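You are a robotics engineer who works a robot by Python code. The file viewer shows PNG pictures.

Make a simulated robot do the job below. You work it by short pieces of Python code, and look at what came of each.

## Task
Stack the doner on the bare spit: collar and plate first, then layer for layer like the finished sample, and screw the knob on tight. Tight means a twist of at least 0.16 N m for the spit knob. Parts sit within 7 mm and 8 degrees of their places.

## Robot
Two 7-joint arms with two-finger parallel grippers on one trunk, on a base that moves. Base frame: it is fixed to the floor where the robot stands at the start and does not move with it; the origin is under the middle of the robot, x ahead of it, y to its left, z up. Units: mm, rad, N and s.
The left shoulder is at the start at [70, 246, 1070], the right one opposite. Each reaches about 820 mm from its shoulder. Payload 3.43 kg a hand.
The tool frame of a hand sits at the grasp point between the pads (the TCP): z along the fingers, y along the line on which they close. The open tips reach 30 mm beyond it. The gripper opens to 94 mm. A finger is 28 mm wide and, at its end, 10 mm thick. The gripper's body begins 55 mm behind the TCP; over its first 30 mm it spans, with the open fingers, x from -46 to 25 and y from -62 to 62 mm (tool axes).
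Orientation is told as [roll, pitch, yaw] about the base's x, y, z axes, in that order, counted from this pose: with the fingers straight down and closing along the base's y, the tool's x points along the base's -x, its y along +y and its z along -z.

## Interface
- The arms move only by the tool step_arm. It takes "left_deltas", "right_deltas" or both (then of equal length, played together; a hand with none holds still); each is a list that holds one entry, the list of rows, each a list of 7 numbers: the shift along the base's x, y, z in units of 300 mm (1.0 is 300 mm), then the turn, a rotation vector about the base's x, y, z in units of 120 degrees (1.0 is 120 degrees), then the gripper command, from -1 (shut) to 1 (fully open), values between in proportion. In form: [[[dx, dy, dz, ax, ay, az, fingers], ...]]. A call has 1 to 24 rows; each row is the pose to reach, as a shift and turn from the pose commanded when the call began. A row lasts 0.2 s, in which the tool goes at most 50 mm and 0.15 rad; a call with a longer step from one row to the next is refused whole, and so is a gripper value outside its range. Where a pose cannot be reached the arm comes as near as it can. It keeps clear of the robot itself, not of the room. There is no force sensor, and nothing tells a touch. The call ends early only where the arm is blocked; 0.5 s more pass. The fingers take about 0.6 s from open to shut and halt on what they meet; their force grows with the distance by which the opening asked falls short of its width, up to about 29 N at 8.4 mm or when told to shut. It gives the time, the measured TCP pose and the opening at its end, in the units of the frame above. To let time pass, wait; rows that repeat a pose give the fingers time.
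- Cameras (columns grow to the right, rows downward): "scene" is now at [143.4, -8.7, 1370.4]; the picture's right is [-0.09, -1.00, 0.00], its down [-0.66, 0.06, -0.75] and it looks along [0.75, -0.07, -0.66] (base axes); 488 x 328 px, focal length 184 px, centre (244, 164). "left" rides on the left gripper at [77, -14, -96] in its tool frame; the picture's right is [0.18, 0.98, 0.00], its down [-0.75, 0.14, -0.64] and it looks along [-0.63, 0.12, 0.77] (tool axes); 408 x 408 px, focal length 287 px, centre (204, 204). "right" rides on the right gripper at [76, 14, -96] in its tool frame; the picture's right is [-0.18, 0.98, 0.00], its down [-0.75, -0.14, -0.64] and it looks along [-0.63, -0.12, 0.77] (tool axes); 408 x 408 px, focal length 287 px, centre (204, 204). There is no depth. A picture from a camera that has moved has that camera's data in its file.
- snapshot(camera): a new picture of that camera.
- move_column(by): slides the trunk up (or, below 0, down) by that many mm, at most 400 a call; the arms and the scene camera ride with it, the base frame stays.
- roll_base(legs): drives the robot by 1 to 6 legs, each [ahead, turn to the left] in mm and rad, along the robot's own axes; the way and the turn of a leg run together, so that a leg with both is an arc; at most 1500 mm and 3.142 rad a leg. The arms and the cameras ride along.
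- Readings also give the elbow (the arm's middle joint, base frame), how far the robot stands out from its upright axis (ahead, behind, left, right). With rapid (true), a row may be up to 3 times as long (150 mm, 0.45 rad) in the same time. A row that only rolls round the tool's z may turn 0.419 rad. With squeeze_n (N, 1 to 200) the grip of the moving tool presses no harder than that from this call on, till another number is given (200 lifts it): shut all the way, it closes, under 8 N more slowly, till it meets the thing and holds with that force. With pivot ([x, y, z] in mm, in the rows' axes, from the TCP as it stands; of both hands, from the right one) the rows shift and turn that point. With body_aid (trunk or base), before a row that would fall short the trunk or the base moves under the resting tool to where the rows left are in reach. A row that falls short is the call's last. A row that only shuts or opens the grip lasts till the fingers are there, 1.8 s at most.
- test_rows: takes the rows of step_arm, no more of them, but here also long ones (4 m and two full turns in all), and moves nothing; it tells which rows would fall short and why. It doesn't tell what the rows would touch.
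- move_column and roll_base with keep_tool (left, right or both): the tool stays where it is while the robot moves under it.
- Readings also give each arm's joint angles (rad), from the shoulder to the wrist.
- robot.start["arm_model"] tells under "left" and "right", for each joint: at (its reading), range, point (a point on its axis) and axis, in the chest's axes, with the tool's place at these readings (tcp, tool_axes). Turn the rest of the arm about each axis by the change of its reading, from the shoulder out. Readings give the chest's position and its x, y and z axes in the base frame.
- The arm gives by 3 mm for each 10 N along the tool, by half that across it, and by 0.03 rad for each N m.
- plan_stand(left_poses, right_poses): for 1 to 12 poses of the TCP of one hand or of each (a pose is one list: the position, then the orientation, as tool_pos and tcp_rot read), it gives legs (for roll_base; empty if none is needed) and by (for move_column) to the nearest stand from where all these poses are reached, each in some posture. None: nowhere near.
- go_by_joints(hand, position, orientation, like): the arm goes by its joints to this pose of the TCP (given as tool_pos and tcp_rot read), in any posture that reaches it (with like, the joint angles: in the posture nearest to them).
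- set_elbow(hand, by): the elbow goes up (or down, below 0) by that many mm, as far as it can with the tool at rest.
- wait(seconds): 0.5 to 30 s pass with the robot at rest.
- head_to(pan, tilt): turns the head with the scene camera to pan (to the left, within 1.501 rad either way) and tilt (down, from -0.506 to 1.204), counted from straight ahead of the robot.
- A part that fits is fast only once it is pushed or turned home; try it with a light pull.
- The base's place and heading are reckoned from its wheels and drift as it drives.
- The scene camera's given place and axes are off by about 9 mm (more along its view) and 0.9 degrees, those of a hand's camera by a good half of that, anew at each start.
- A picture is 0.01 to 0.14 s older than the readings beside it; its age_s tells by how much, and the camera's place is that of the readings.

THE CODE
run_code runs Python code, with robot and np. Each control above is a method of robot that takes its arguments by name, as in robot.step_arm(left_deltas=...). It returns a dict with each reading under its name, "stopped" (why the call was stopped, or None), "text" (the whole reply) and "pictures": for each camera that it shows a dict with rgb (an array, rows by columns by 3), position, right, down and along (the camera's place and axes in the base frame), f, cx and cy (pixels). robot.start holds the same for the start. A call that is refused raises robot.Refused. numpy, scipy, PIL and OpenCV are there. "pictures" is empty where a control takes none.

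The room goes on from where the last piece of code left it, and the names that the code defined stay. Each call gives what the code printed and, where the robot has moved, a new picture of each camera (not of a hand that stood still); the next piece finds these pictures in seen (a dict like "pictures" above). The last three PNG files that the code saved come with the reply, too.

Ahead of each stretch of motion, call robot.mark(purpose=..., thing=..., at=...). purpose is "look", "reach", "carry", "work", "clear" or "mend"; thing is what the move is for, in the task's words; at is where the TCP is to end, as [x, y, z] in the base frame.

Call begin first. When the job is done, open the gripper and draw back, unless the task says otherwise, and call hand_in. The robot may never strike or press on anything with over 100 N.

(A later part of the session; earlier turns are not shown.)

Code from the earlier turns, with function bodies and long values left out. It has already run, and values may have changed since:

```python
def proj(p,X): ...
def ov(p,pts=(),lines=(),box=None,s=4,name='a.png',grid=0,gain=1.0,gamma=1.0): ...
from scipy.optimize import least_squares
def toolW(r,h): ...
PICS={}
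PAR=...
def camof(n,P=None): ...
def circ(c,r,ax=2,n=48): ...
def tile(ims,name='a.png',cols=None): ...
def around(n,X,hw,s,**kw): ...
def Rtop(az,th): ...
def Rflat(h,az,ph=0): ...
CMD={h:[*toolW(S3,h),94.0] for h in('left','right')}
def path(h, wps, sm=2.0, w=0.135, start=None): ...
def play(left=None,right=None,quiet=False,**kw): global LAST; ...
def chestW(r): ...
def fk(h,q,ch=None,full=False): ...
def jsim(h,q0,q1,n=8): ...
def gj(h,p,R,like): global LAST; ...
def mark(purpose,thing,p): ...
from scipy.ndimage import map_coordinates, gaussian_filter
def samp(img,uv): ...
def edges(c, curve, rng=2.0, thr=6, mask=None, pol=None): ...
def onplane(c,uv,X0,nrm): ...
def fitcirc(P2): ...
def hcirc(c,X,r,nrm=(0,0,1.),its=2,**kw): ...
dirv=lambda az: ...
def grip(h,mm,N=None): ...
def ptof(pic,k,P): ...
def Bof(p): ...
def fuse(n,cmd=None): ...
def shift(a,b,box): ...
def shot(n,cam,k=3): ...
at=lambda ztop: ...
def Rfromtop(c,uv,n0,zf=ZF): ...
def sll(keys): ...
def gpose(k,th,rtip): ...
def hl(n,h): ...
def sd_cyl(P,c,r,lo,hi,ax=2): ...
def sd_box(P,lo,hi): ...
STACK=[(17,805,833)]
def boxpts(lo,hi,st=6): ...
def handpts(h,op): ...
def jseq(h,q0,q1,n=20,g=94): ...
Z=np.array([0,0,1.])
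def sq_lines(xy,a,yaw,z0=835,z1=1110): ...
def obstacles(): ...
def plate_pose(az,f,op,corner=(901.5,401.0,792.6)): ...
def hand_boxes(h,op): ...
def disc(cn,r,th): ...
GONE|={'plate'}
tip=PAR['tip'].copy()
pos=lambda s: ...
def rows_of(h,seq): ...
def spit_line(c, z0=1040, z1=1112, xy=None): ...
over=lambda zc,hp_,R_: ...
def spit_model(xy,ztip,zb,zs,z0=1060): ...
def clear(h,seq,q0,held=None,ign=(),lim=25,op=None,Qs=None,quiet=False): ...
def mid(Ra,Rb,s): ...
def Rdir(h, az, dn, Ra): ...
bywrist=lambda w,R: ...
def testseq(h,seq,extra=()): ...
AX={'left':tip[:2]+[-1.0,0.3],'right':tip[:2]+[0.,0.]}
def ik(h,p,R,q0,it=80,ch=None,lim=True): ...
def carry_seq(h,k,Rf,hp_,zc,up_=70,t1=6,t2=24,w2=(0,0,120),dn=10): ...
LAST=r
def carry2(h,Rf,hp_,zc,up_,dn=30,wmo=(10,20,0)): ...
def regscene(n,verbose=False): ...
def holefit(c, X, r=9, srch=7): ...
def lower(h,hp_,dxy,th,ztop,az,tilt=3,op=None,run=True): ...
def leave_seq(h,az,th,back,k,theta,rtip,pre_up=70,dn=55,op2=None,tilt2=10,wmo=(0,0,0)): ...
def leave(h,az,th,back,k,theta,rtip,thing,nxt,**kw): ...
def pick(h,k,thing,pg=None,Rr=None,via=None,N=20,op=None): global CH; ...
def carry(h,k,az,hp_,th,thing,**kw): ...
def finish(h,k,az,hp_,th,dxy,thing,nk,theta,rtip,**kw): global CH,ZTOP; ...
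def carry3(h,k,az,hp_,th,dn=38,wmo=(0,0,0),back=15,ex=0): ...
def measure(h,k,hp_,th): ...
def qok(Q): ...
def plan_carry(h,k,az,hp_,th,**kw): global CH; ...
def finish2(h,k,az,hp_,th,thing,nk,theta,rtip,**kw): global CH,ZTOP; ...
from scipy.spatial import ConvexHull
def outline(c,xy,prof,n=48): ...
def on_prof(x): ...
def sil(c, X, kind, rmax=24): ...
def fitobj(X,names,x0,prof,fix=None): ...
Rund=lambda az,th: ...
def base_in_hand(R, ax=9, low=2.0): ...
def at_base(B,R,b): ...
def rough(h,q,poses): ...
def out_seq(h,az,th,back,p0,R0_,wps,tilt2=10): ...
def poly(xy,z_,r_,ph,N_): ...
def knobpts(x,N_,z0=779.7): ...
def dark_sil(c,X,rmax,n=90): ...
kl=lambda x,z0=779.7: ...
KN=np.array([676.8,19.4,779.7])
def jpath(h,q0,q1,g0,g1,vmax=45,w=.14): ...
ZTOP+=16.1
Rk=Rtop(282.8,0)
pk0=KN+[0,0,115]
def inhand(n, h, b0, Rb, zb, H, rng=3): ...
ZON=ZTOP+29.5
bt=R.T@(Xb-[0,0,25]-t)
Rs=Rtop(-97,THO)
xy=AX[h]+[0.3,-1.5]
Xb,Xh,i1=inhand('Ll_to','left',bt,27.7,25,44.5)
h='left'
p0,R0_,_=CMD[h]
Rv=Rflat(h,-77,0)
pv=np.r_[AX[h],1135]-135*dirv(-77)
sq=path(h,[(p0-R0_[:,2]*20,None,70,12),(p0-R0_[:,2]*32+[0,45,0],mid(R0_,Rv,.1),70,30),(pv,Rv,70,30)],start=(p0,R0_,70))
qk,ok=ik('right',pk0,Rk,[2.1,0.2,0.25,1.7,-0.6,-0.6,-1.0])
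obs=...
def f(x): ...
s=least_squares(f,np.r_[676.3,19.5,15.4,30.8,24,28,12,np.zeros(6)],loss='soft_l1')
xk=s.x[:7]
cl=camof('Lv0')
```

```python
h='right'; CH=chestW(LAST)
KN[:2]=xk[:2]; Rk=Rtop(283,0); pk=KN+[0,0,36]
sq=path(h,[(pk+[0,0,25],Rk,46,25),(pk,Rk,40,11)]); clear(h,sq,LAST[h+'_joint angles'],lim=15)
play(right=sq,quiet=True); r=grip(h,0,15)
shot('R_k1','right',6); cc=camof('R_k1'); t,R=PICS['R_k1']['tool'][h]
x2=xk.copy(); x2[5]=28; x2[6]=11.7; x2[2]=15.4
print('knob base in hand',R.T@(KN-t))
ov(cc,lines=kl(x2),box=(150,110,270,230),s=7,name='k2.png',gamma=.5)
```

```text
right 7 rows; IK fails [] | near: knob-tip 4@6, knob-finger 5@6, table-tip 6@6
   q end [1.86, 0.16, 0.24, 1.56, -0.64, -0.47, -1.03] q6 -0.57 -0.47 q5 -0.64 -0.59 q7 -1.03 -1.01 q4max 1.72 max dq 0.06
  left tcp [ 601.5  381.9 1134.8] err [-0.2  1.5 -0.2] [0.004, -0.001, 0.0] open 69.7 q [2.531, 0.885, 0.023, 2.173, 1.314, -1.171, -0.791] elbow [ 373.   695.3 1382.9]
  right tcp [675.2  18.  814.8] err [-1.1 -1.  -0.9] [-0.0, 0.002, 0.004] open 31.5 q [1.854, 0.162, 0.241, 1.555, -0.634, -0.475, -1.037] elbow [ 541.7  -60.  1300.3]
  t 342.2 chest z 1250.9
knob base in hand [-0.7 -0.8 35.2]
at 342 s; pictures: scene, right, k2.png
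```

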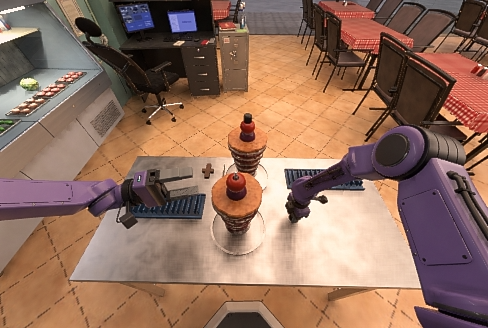

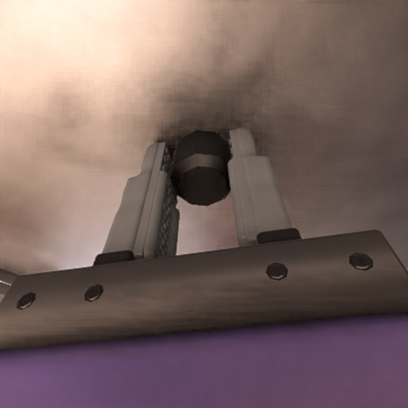

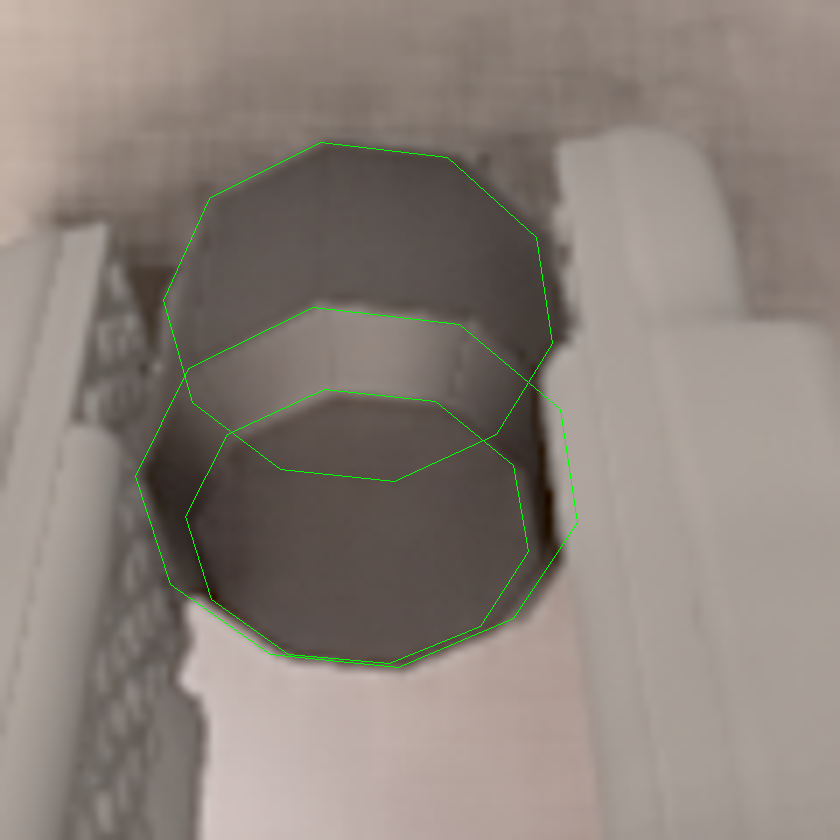

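```python
h='right'; CH=chestW(LAST); GONE.add('knob')
bk=np.array([-0.7,0,35.2]); heldk=np.vstack([circ(bk-[0,0,z_],16,2,20) for z_ in(0,28)])
AZ0=412
Rh=Rtop(AZ0,0); phk=at_base(np.r_[AX[h],1153],Rh,bk)
sq=path(h,[(pk+[0,0,14],None,0,14),(pk+[-5,10,90],Rtop(297,0),0,42),(phk+[14,-135,-25],Rtop(375,0),0,46),(phk+[5,-50,8],Rtop(402,0),0,40),(phk,Rh,0,22)],w=.145)
Q=clear(h,sq,LAST[h+'_joint angles'],held=heldk,lim=45,op=32,ign=('table',)); print(Q[::3].round(2).tolist())
testseq(h,sq,[(phk-[0,0,30],Rh,0)])
print(np.array(fk(h,Q[-1],None,True)[2]).round())
sq2=[(phk-[0,0,20],Rtop(AZ0-24*i,0),0) for i in range(1,15)]; Q2=clear(h,sq2,Q[-1],quiet=True); print(Q2[::3].round(2).tolist(),Q2[-1].round(2).tolist())
```

```text
right 20 rows; IK fails [] | near: spit-held 11@18, spit-tip 16@18, stack-held 30@19, stack-tip 36@19, spit-finger 42@19
   q end [2.31, 0.18, 1.11, 1.59, -0.35, -1.59, -2.42] q6 -1.59 -0.47 q5 -0.67 -0.34 q7 -2.42 -1.03 q4max 1.9 max dq 0.1
[[1.87, 0.16, 0.24, 1.57, -0.63, -0.47, -1.03], [2.12, 0.24, 0.31, 1.76, -0.66, -0.62, -1.18], [2.3, 0.34, 0.45, 1.87, -0.66, -0.86, -1.44], [2.41, 0.43, 0.61, 1.9, -0.58, -1.13, -1.72], [2.47, 0.46, 0.79, 1.86, -0.44, -1.4, -2.01], [2.4, 0.34, 0.99, 1.72, -0.36, -1.55, -2.26], [2.32, 0.19, 1.1, 1.6, -0.35, -1.59, -2.41]]
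test: every row is in reach
[[ 257.   45. 1251.]
 [ 258.  -24. 1251.]
 [ 322.  -38. 1309.]
 [ 482.  -45. 1437.]
 [ 545.   46. 1431.]
 [ 634.  249. 1378.]
 [ 634.  249. 1323.]]
[[2.37, 0.13, 1.0, 1.61, -0.32, -1.47, -2.09], [2.59, -0.06, 0.75, 1.61, -0.0, -1.3, -1.13], [2.76, -0.29, 0.53, 1.61, 0.39, -1.25, -0.17], [2.81, -0.37, 0.47, 1.61, 0.53, -1.26, 0.99], [2.81, -0.37, 0.47, 1.61, 0.53, -1.26, 2.25]] [2.81, -0.37, 0.47, 1.61, 0.53, -1.26, 2.67]
at 342 s; pictures: scene
```

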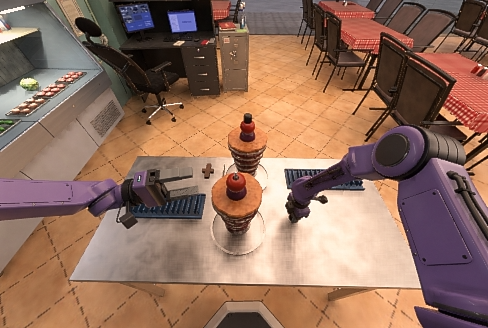

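```python
AZ0=430
Rh=Rtop(AZ0,0); phk=at_base(np.r_[AX[h],1153],Rh,bk)
sq=path(h,[(pk+[0,0,14],None,0,14),(pk+[-5,10,90],Rtop(299,0),0,42),(phk+[14,-135,-25],Rtop(386,0),0,46),(phk+[5,-50,8],Rtop(416,0),0,40),(phk,Rh,0,22)],w=.145)
Q=clear(h,sq,LAST[h+'_joint angles'],held=heldk,lim=30,op=32,ign=('table',)); assert not clear.bad and testseq(h,sq,[(phk-[0,0,30],Rh,0)])
mark('carry','spit knob',phk-[0,0,20]); play(right=sq)
shot('Lv1','left',6); shot('Rh_k','right',6); shot('Ah_k','scene',8)
t,R=PICS['Rh_k']['tool'][h]; B=t+R@bk; print('knob base',B,B[:2]-AX[h])
def kn_lines(B,ph): return [poly(B[:2],B[2]+z_,r_,ph,10) for z_,r_ in((0,15.4),(24,15.4),(28,11.7))]
cs=regscene('Ah_k')
tile([around('Lv1',np.r_[AX['left'],1150],44,7,gamma=.6,lines=[circ(np.r_[AX['left'],1144],4)]+kn_lines(B+[-1,.3,1.5],AZ0)),ov(camof('Rh_k'),lines=kn_lines(B,AZ0)+[circ(np.r_[AX[h],z_],4) for z_ in(1142.5,1123.5)]+[circ(np.r_[AX[h],1120],9)],box=(150,85,270,215),s=4.8,name=None,gamma=.55),around(cs,np.r_[tip[:2],1145],22,14,gamma=.6,lines=kn_lines(B,AZ0)[:1])],'c.png')
```

```text
right 22 rows; IK fails [] | near: spit-held 11@20, spit-tip 17@20
   q end [2.26, 0.2, 1.16, 1.59, -0.39, -1.64, -2.68] q6 -1.64 -0.47 q5 -0.69 -0.37 q7 -2.68 -1.03 q4max 1.9 max dq 0.1
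test: every row is in reach
  left tcp [ 601.6  382.1 1134.7] err [-0.1  1.7 -0.3] [0.004, -0.001, 0.0] open 69.7 q [2.531, 0.885, 0.023, 2.173, 1.314, -1.171, -0.789] elbow [ 373.   695.3 1382.9]
  right tcp [ 633.4  249.4 1188.7] err [0.  0.2 0.5] [-0.003, 0.002, -0.003] open 31.2 q [2.279, 0.195, 1.147, 1.585, -0.374, -1.632, -2.693] elbow [ 485.5  -49.2 1427. ]
  t 347.1 chest z 1250.7
knob base [ 633.1  248.4 1153.5] [ 0.  -0.2]
  reg 5 [ 0.3  0.  -0.5]
at 347 s; pictures: scene, right, c.png
```

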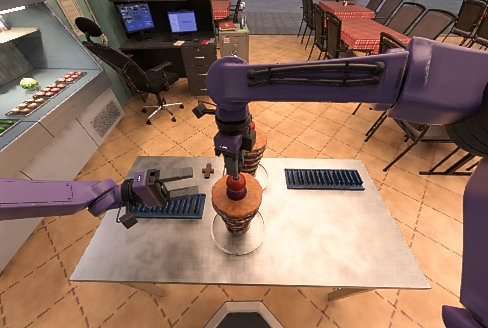

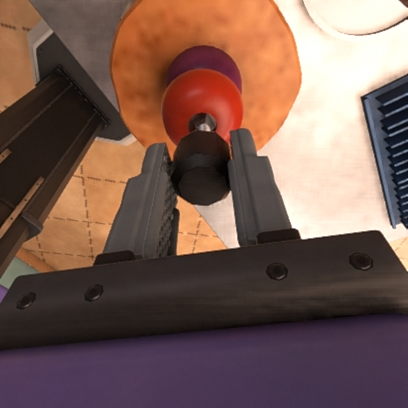

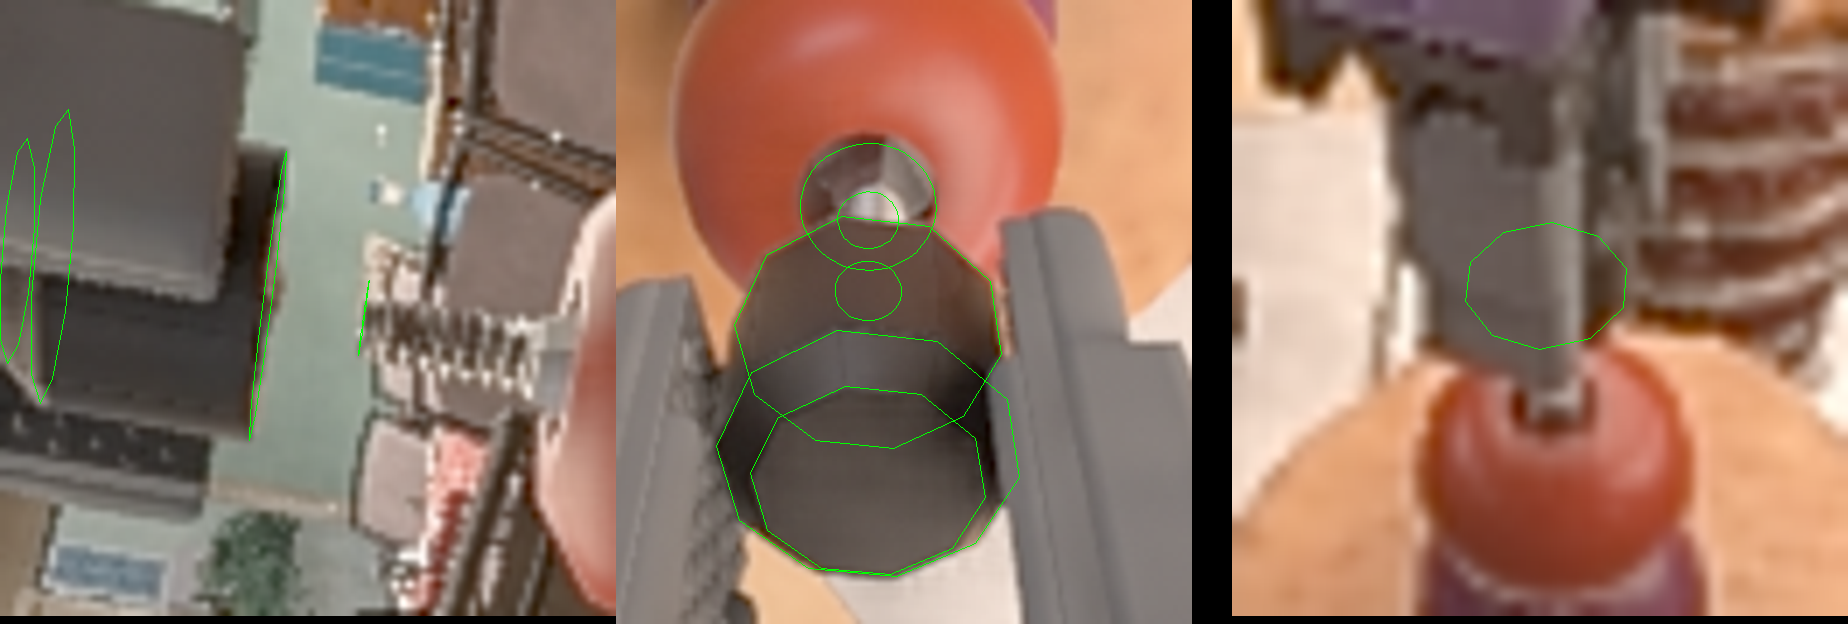

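```python
shot('Lv1b','left',16); shot('Rh_kb','right',16); cl=camof('Lv1b'); cr=camof('Rh_kb')
def stud(xy,dz=0):
    L=[circ(np.r_[xy,z_+dz],4) for z_ in(1142.5,1123.5)]+[poly(xy,1112.5+dz,8.49,44.5,4)]
    L+=[np.array([poly(xy,1112.5+dz,8.49,44.5,4)[i],poly(xy,1123.5+dz,4.2,44.5,4)[i]]) for i in range(4)]
    return L
ov(cl,box=(172,70,232,125),s=14,name='k1.png',gamma=.7,grid=5)
tile([ov(cl,lines=stud(AX['left'],1.5)+kn_lines(B+[-1,.3,1.5],AZ0)[:1],box=(172,70,232,125),s=12,name=None,gamma=.7),ov(cr,lines=stud(AX['right'])+kn_lines(B,AZ0)[:1],box=(180,100,226,146),s=15,name=None,gamma=.7)],'k2.png')
print(proj(cl,np.r_[AX['left'],1144]),proj(cl,np.r_[AX['left'],1125]),proj(cl,B+[-1,.3,1.5]),proj(cl,np.r_[AX['left']+[1,0],1144]),proj(cl,np.r_[AX['left']+[0,1],1144]))
```

```text
[187.   90.4] [210.3  94.8] [173.3  87.8] [186.8  91.6] [186.9  91.1]
at 347 s; pictures: k1.png, k2.png
```

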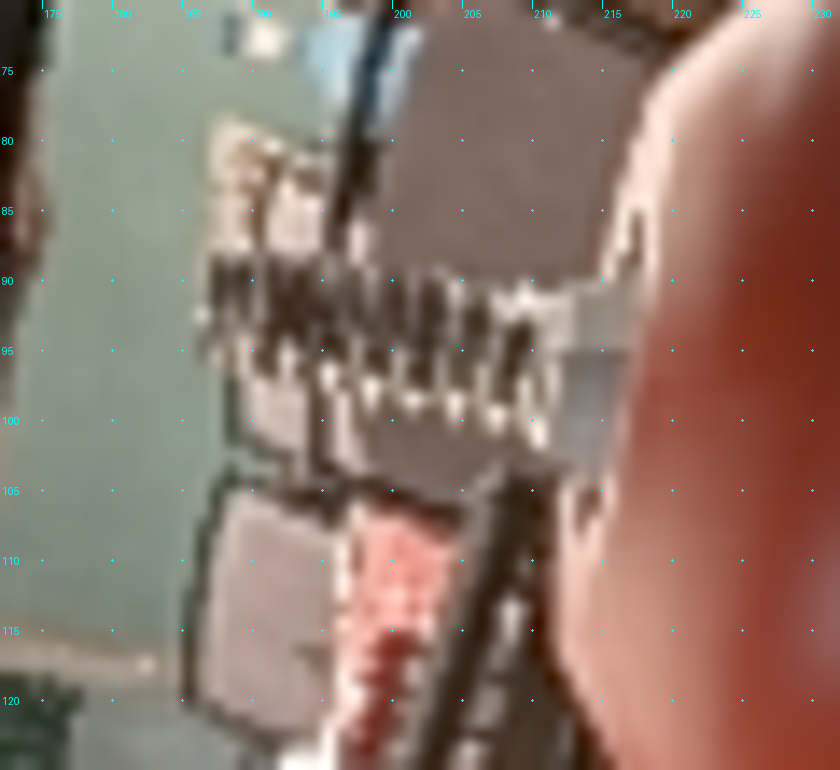

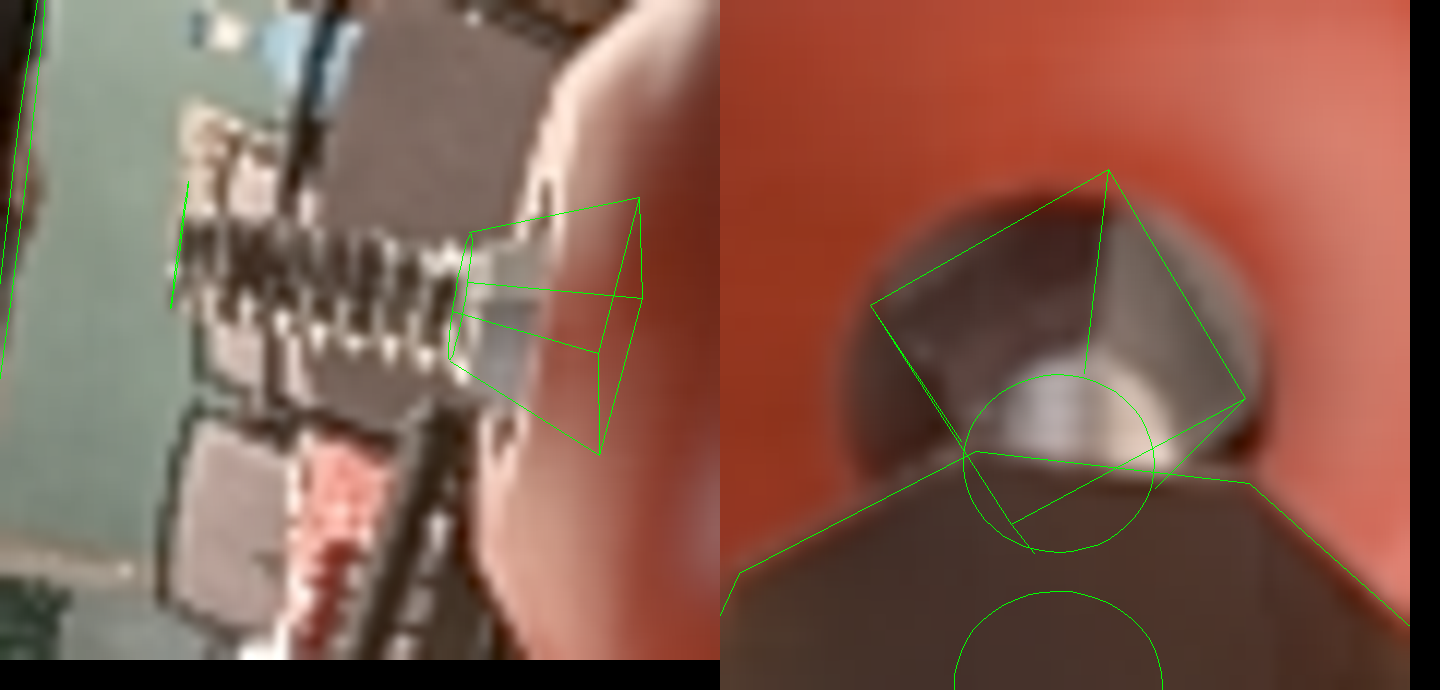

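```python
AK=np.array([633.9,249.1]); h='right'
def kpose(zb,az,b=None): R_=Rtop(az,0); return at_base(np.r_[AK,zb],R_,bk if b is None else b),R_
def look(n,az=None,save=True):
    shot('L'+n,'left',4); shot('R'+n,'right',3); t,R=PICS['R'+n]['tool']['right']; B=t+R@bk
    az_=np.degrees(np.arctan2(R[1,0],R[0,0])); print('  knob base by hand',B.round(2),'az %.1f'%az_,'open',LAST['right_opening'],'q7',LAST['right_joint angles'][6])
    ims=[ov(camof('L'+n),lines=kn_lines(B+[-1,.3,1.5],az_),box=(140,55,235,135),s=7,name=None,gamma=.6),ov(camof('R'+n),lines=kn_lines(B,az_),box=(150,100,260,212),s=5,name=None,gamma=.55)]
    if save: tile(ims,'c.png')
    return ims
sq=path(h,[(*kpose(1146,AZ0),0,5),(*kpose(1137,AZ0),0,3)],sm=1.5)
mark('work','spit knob',kpose(1123.5,AZ0)[0]); play(right=sq); look('k2');
```

```text
left tcp [ 601.6  382.  1134.7] err [-0.2  1.6 -0.3] [0.004, -0.001, 0.0] open 69.7 q [2.531, 0.885, 0.023, 2.173, 1.314, -1.171, -0.789] elbow [ 373.   695.3 1382.9]
  right tcp [ 633.2  248.7 1171.5] err [-0.9 -1.  -0.7] [-0.002, 0.002, -0.003] open 31.2 q [2.253, 0.19, 1.133, 1.6, -0.415, -1.588, -2.698] elbow [ 489.3  -50.2 1424.6]
  t 348.8 chest z 1250.7
  knob base by hand [ 633.3  248.9 1136.7] az 69.8 open 31.2 q7 -2.698
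at 349 s; pictures: scene, right, c.png
```

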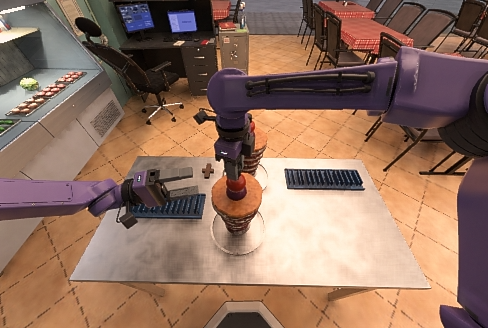

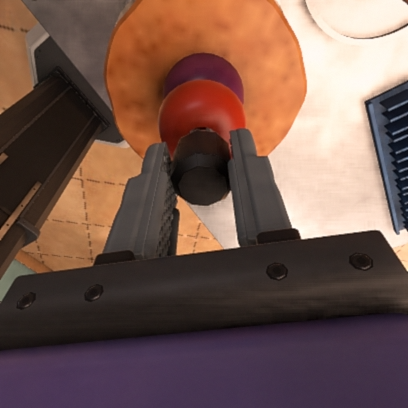

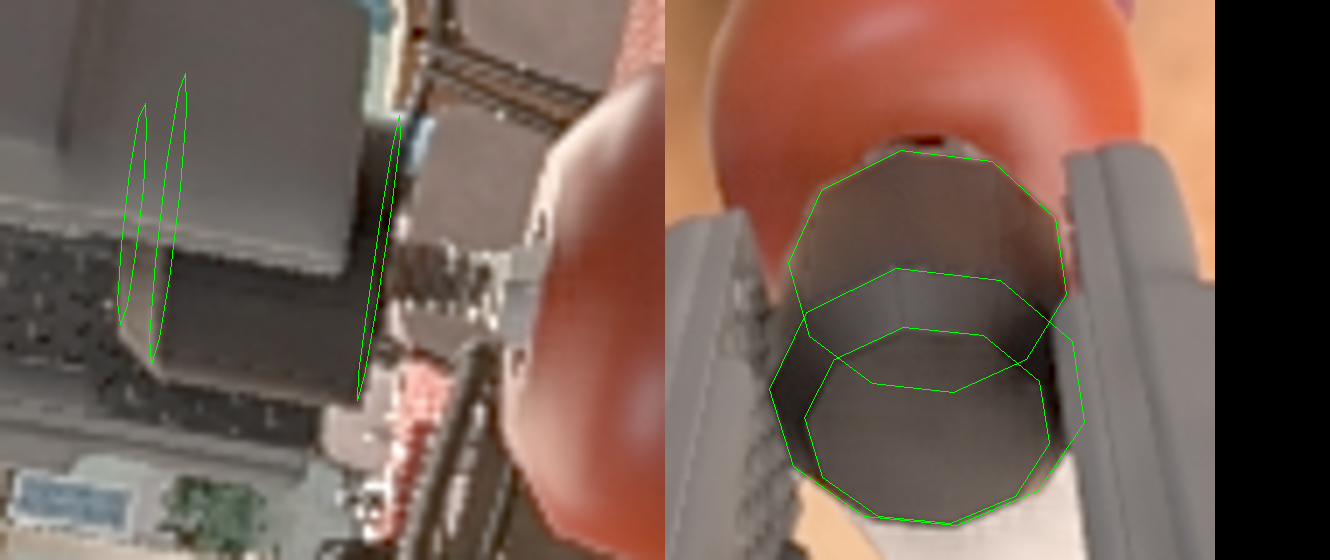

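```python
sq=path(h,[(*kpose(1130,AZ0),0,3)],sm=1.2)
play(right=sq); look('k3');
```

```text
left tcp [ 601.5  381.9 1134.8] err [-0.2  1.5 -0.2] [0.004, -0.001, 0.0] open 69.7 q [2.531, 0.885, 0.023, 2.173, 1.314, -1.171, -0.789] elbow [ 373.   695.3 1382.9]
  right tcp [ 634.8  249.1 1166.1] err [ 0.6 -0.7  0.9] [-0.003, 0.002, -0.003] open 31.2 q [2.244, 0.188, 1.127, 1.602, -0.428, -1.576, -2.702] elbow [ 492.1  -48.7 1422.5]
  t 350.0 chest z 1250.7
  knob base by hand [ 634.4  248.8 1130.5] az 69.8 open 31.2 q7 -2.702
at 350 s; pictures: scene, right, c.png
```

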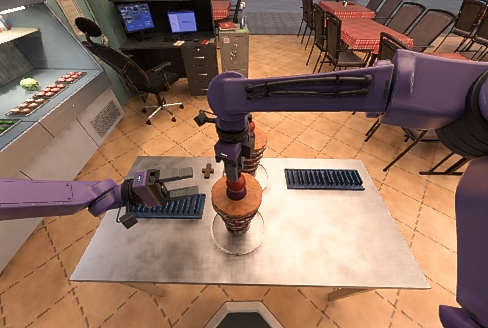

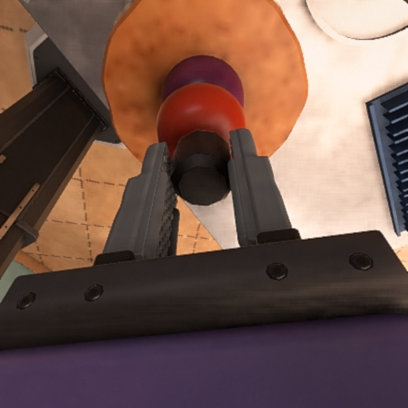

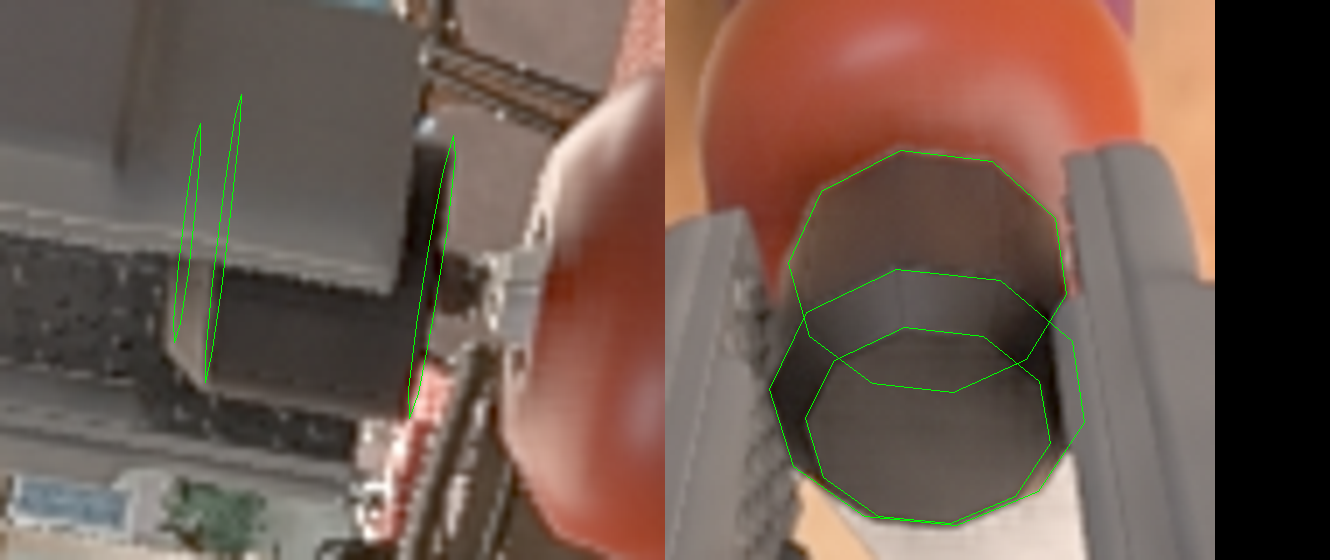

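```python
def kz(n,z0):
    # height of the knob's lower edge in the left hand's picture (right hand's frame)
    c=camof(n); xy=AK+[-1,.3]; w=np.r_[xy-c['position'][:2],0]; w/=np.linalg.norm(w); side=np.cross(Z,w); zs=np.arange(z0-4,z0+4,.05); out=[]
    for s_ in(-12,-10,-8,8,10,12):
        P=np.r_[xy,0]+s_*side+w*np.sqrt(15.2**2-s_**2)*(1 if c['position'][2]<z0 else -1)+np.outer(zs+1.5,Z); g=gaussian_filter(samp(c['rgb'],proj(c,P)).mean(1),4); d=-np.gradient(g); out.append(zs[int(np.argmax(d))])
    return np.round(out,2)
print([np.median(kz(n,z_)) for n,z_ in(('Lv1b',1153.5),('Lk2',1136.7),('Lk3',1130.5))],kz('Lk3',1130.5))
sq=path(h,[(*kpose(1127,AZ0),0,3)],sm=1.0)
play(right=sq); look('k4'); print(kz('Lk4',1129))
```

```text
[np.float64(1154.0500000000002), np.float64(1135.8000000000002), np.float64(1130.8)] [1130.5 1131.1 1130.9 1128.  1130.8 1130.8]
  left tcp [ 601.1  381.6 1135.1] err [-0.6  1.2  0.1] [0.004, -0.001, 0.0] open 69.7 q [2.531, 0.885, 0.023, 2.173, 1.314, -1.171, -0.791] elbow [ 373.   695.3 1382.9]
  right tcp [ 633.9  249.5 1162.6] err [-0.3 -0.3  0.4] [-0.003, 0.002, -0.003] open 31.2 q [2.241, 0.188, 1.126, 1.606, -0.435, -1.569, -2.702] elbow [ 493.2  -47.7 1422.6]
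  t 350.8 chest z 1251.0
  knob base by hand [ 633.9  248.4 1127.5] az 69.8 open 31.2 q7 -2.702
[1127.1 1127.7 1127.5 1127.  1127.3 1127.5]
at 351 s; pictures: scene, c.png
```

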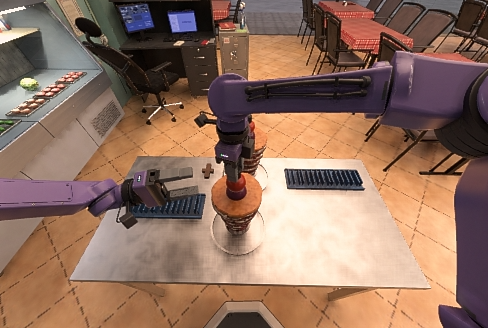

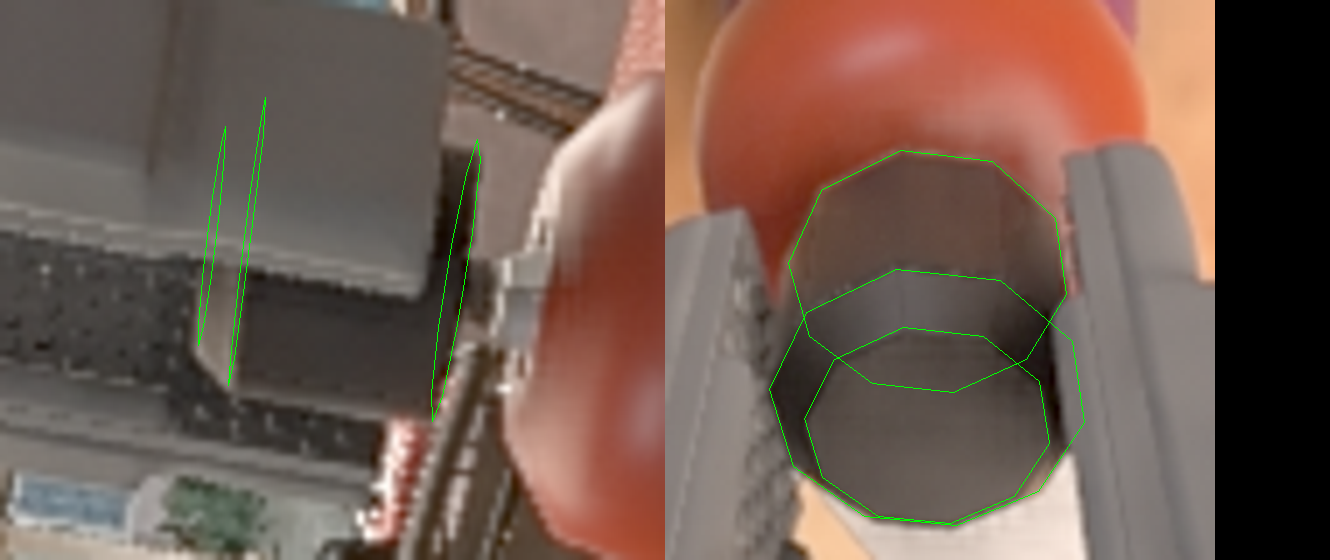

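```python
sq=path(h,[(*kpose(1123,AZ0),0,3)],sm=1.0)
play(right=sq); look('k5'); print(kz('Lk5',1125))
```

```text
left tcp [ 599.8  381.7 1134.9] err [-1.9  1.3 -0.1] [0.004, -0.002, 0.0] open 69.7 q [2.531, 0.885, 0.023, 2.173, 1.314, -1.171, -0.791] elbow [ 373.   695.3 1382.9]
  right tcp [ 633.8  249.5 1162.6] err [-0.4 -0.3  4.4] [-0.002, -0.0, -0.003] open 31.2 q [2.239, 0.188, 1.124, 1.604, -0.436, -1.567, -2.704] elbow [ 491.8  -46.1 1418.9]
  t 351.7 chest z 1251.3
  knob base by hand [ 634.1  248.2 1127.6] az 69.8 open 31.2 q7 -2.704
[1127.5 1121.3 1121.7 1121.8 1127.8 1128. ]
at 352 s; pictures: scene, c.png
```

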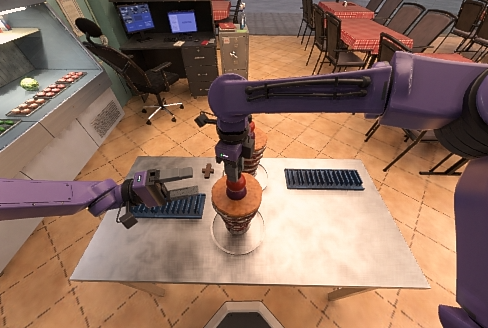

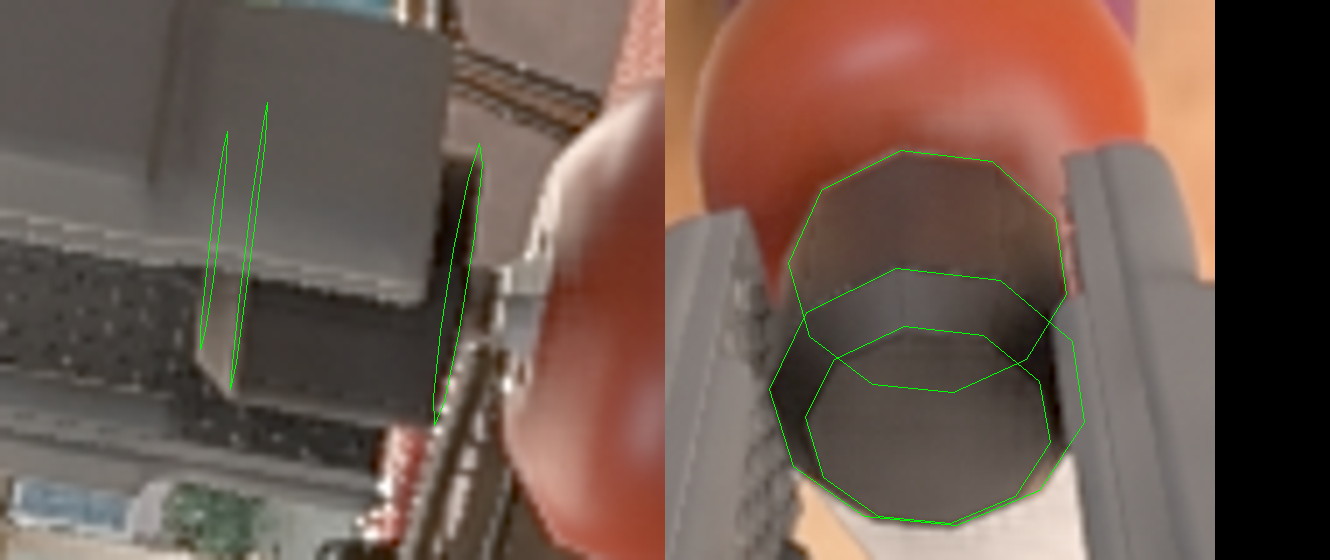

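```python
def rolls(p,az0,az1,g,step=21.):
    n=int(np.ceil(abs(az1-az0)/step))+1; w=np.ones(n); w[0]=w[-1]=.5; s=np.cumsum(w)/w.sum()
    return [(np.array(p,float),Rtop(az0+(az1-az0)*x_,0),g) for x_ in s]
pS=np.r_[AK+[.1,.3],1125+35.2]
sq=[(pS,Rtop(AZ0-5,0),0)]+rolls(pS,AZ0-5,AZ0-312,0)
print(np.round(rows_of('right',sq),3).tolist())
r=robot.test_rows(right_deltas=[rows_of('right',sq)]); print(r['text'])
```

```text
[[-0.001, -0.001, 0.007, 0.0, 0.0, -0.042, -1.0], [-0.001, -0.001, 0.007, 0.0, 0.0, -0.127, -1.0], [-0.001, -0.001, 0.007, 0.0, 0.0, -0.298, -1.0], [-0.001, -0.001, 0.007, 0.0, 0.0, -0.468, -1.0], [-0.001, -0.001, 0.007, 0.0, 0.0, -0.639, -1.0], [-0.001, -0.001, 0.007, 0.0, 0.0, -0.809, -1.0], [-0.001, -0.001, 0.007, 0.0, 0.0, -0.98, -1.0], [-0.001, -0.001, 0.007, 0.0, 0.0, -1.15, -1.0], [-0.001, -0.001, 0.007, 0.0, 0.0, -1.321, -1.0], [-0.001, -0.001, 0.007, 0.0, 0.0, -1.491, -1.0], [-0.001, -0.001, 0.007, 0.0, 0.0, -1.662, -1.0], [-0.001, -0.001, 0.007, 0.0, 0.0, -1.832, -1.0], [-0.001, -0.001, 0.007, 0.0, 0.0, -2.003, -1.0], [-0.001, -0.001, 0.007, 0.0, 0.0, -2.174, -1.0], [-0.001, -0.001, 0.007, 0.0, 0.0, -2.344, -1.0], [-0.001, -0.001, 0.007, 0.0, 0.0, -2.515, -1.0], [-0.001, -0.001, 0.007, 0.0, 0.0, -2.6, -1.0]]
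every row is in reach
at 352 s; pictures: scene
```

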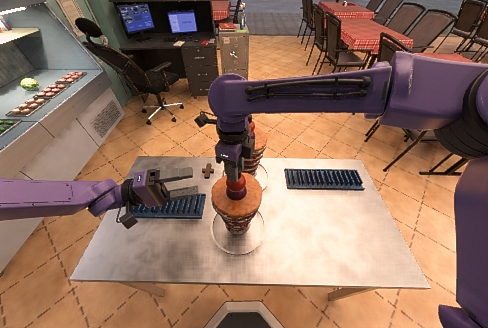

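```python
bk=np.array([-0.3,0,35.2])
play(right=sq); look('k6'); print(kz('Lk6',1126.5))
```

```text
left tcp [ 599.5  382.3 1135.2] err [-2.2  1.9  0.2] [0.004, -0.001, 0.0] open 69.7 q [2.534, 0.885, 0.021, 2.175, 1.314, -1.169, -0.789] elbow [ 373.   695.3 1382.9]
  right tcp [ 633.3  249.2 1162.7] err [-0.7 -0.2  2.5] [-0.001, 0.002, 0.005] open 31.2 q [2.655, -0.154, 0.653, 1.611, 0.145, -1.253, 2.192] elbow [ 409.5   41.  1490.5]
  t 355.8 chest z 1250.0
  knob base by hand [ 633.5  249.2 1126.1] az 118.2 open 31.2 q7 2.192
[1126.5 1126.3 1126.1 1126.3 1126.5 1126.4]
at 356 s; pictures: scene, right, c.png
```

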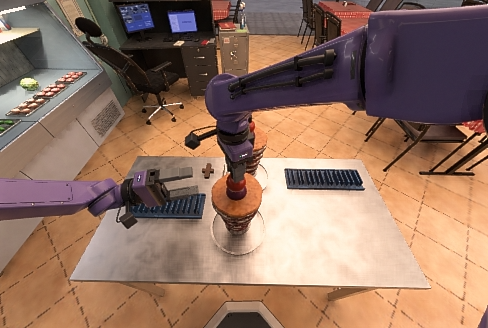

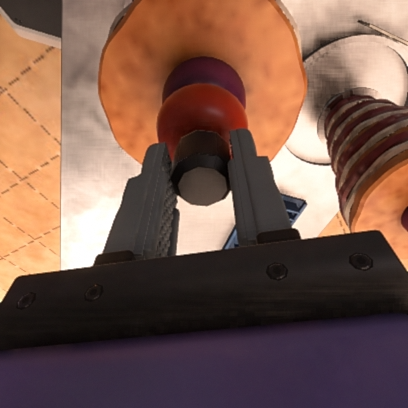

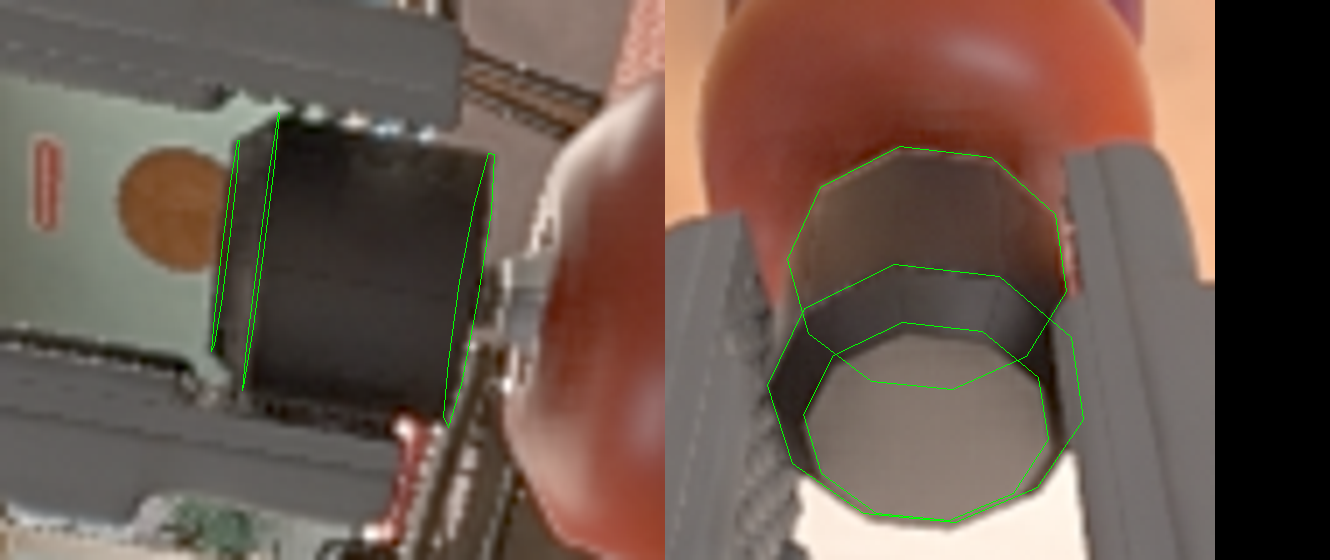

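```python
AZ=AZ0-312
def stroke(back,fwd,N=15,dz=-1.0,step=23.,fstep=23.):
    global AZ,pS
    p=pS.copy()
    play(right=[(p,Rtop(AZ,0),42)]+rolls(p,AZ,AZ+back,42,step)+[(p,Rtop(AZ+back,0),0)],squeeze_n=N,quiet=True); AZ+=back
    print('  regrip open',LAST['right_opening'],'q7',LAST['right_joint angles'][6],'tcp',toolW(LAST,'right')[0].round(1))
    shot('Rg','right',2)
    pS=p+[0,0,dz]
    play(right=[(pS,Rtop(AZ-6,0),0)]+rolls(pS,AZ-6,AZ-fwd,0,fstep)); AZ-=fwd
def look2(n,z0):
    global bk
    shot('L'+n,'left',4); shot('R'+n,'right',3); zz=kz('L'+n,z0); print('  knob lower edge',zz,np.median(zz)); ims=[]
    for m in('Rg','R'+n):
        ims.append(ov(camof(m),box=(160,115,246,215),s=5.6,name=None,gamma=.5))
    tile([ov(camof('L'+n),box=(150,60,236,140),s=7,name=None,gamma=.6)]+ims,'c.png')
stroke(288,324); look2('k7',1125.3)
```

```text
regrip open 30.5 q7 -1.827 tcp [ 634.6  249.6 1160.2]
  left tcp [ 601.1  381.6 1134.5] err [-0.6  1.2 -0.5] [0.004, -0.001, 0.0] open 69.7 q [2.532, 0.885, 0.023, 2.173, 1.314, -1.171, -0.789] elbow [ 373.   695.3 1382.9]
  right tcp [ 633.7  249.  1157.7] err [-0.3 -0.4 -1.5] [0.001, 0.003, 0.0] open 30.5 q [2.707, -0.229, 0.585, 1.618, 0.269, -1.22, 2.721] elbow [ 394.    59.5 1493.6]
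  t 364.2 chest z 1250.1
  knob lower edge [1125.  1125.5 1121.6 1121.7 1121.8 1123.7] 1122.725
at 364 s; pictures: scene, right, c.png
```

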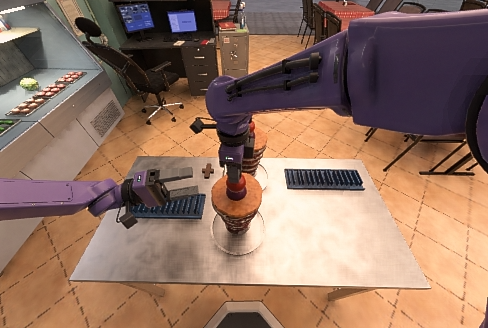

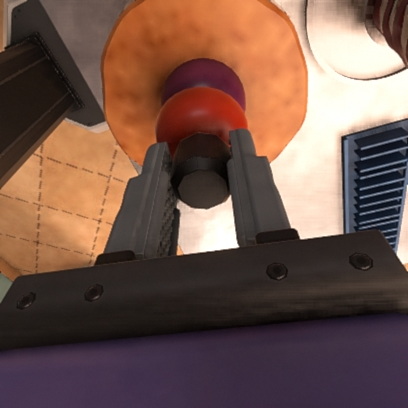

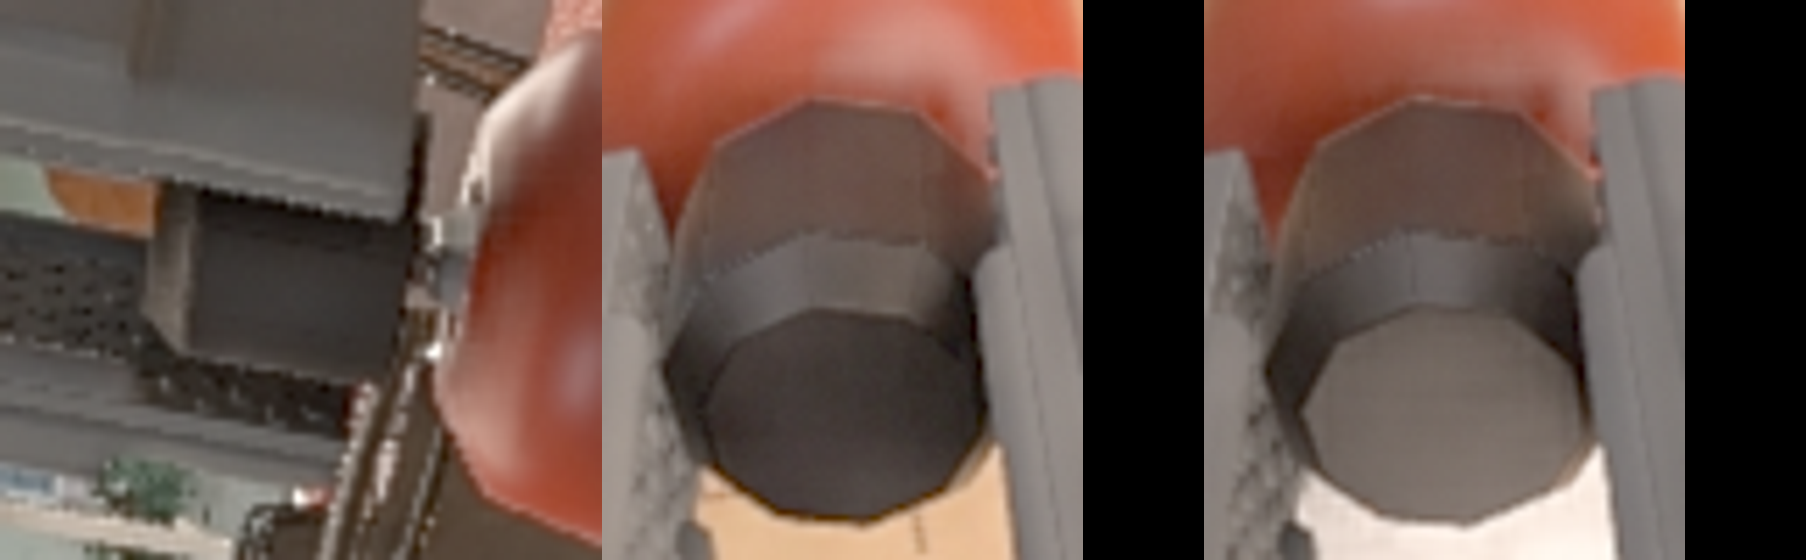

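```python
stroke(360,360,dz=-0.3); look2('k8',1124)
def ktop(n):
    # height of the top face's edge against the wall behind it, relative to the tomato
    c=camof(n); xy=AK+[-1,.3]; w=np.r_[xy-c['position'][:2],0]; w/=np.linalg.norm(w); side=np.cross(Z,w); zs=np.arange(1146,1158,.05); out=[]
    for s_ in(-8,-5,-2,2,5,8):
        P=np.r_[xy,0]+s_*side-w*np.sqrt(11.5**2-s_**2)+np.outer(zs+1.5,Z); g=gaussian_filter(samp(c['rgb'],proj(c,P)),(4,0)); d=np.linalg.norm(np.gradient(g,axis=0),axis=1); out.append(zs[int(np.argmax(d))])
    return np.round(out,2)
for n in('Lk6','Lk7','Lk8'): print(n,ktop(n))
tile([ov(camof(n),box=(160,70,226,130),s=9,name=None,gamma=.6,grid=10) for n in('Lk6','Lk7','Lk8')],'k1.png')
```

```text
regrip open 30.5 q7 -2.306 tcp [ 633.3  249.7 1160. ]
  left tcp [ 600.2  381.4 1134.8] err [-1.5  0.9 -0.2] [0.004, -0.001, 0.0] open 69.7 q [2.532, 0.885, 0.023, 2.175, 1.314, -1.169, -0.789] elbow [ 372.4  693.2 1384.8]
  right tcp [ 633.1  249.3 1158.5] err [-0.9 -0.1 -0.4] [0.001, 0.002, 0.002] open 30.5 q [2.704, -0.225, 0.586, 1.618, 0.262, -1.222, 2.724] elbow [ 398.4   56.9 1491.4]
  t 373.7 chest z 1250.1
  knob lower edge [1120.5 1120.5 1121.  1121.1 1120.7 1123.3] 1120.85
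Lk6 [1154.3 1154.5 1154.7 1154.3 1154.7 1154.5]
Lk7 [1148.1 1147.  1153.8 1153.5 1149.2 1153.6]
Lk8 [1157.5 1149.4 1152.2 1152.3 1152.  1147.8]
at 374 s; pictures: scene, c.png, k1.png
```

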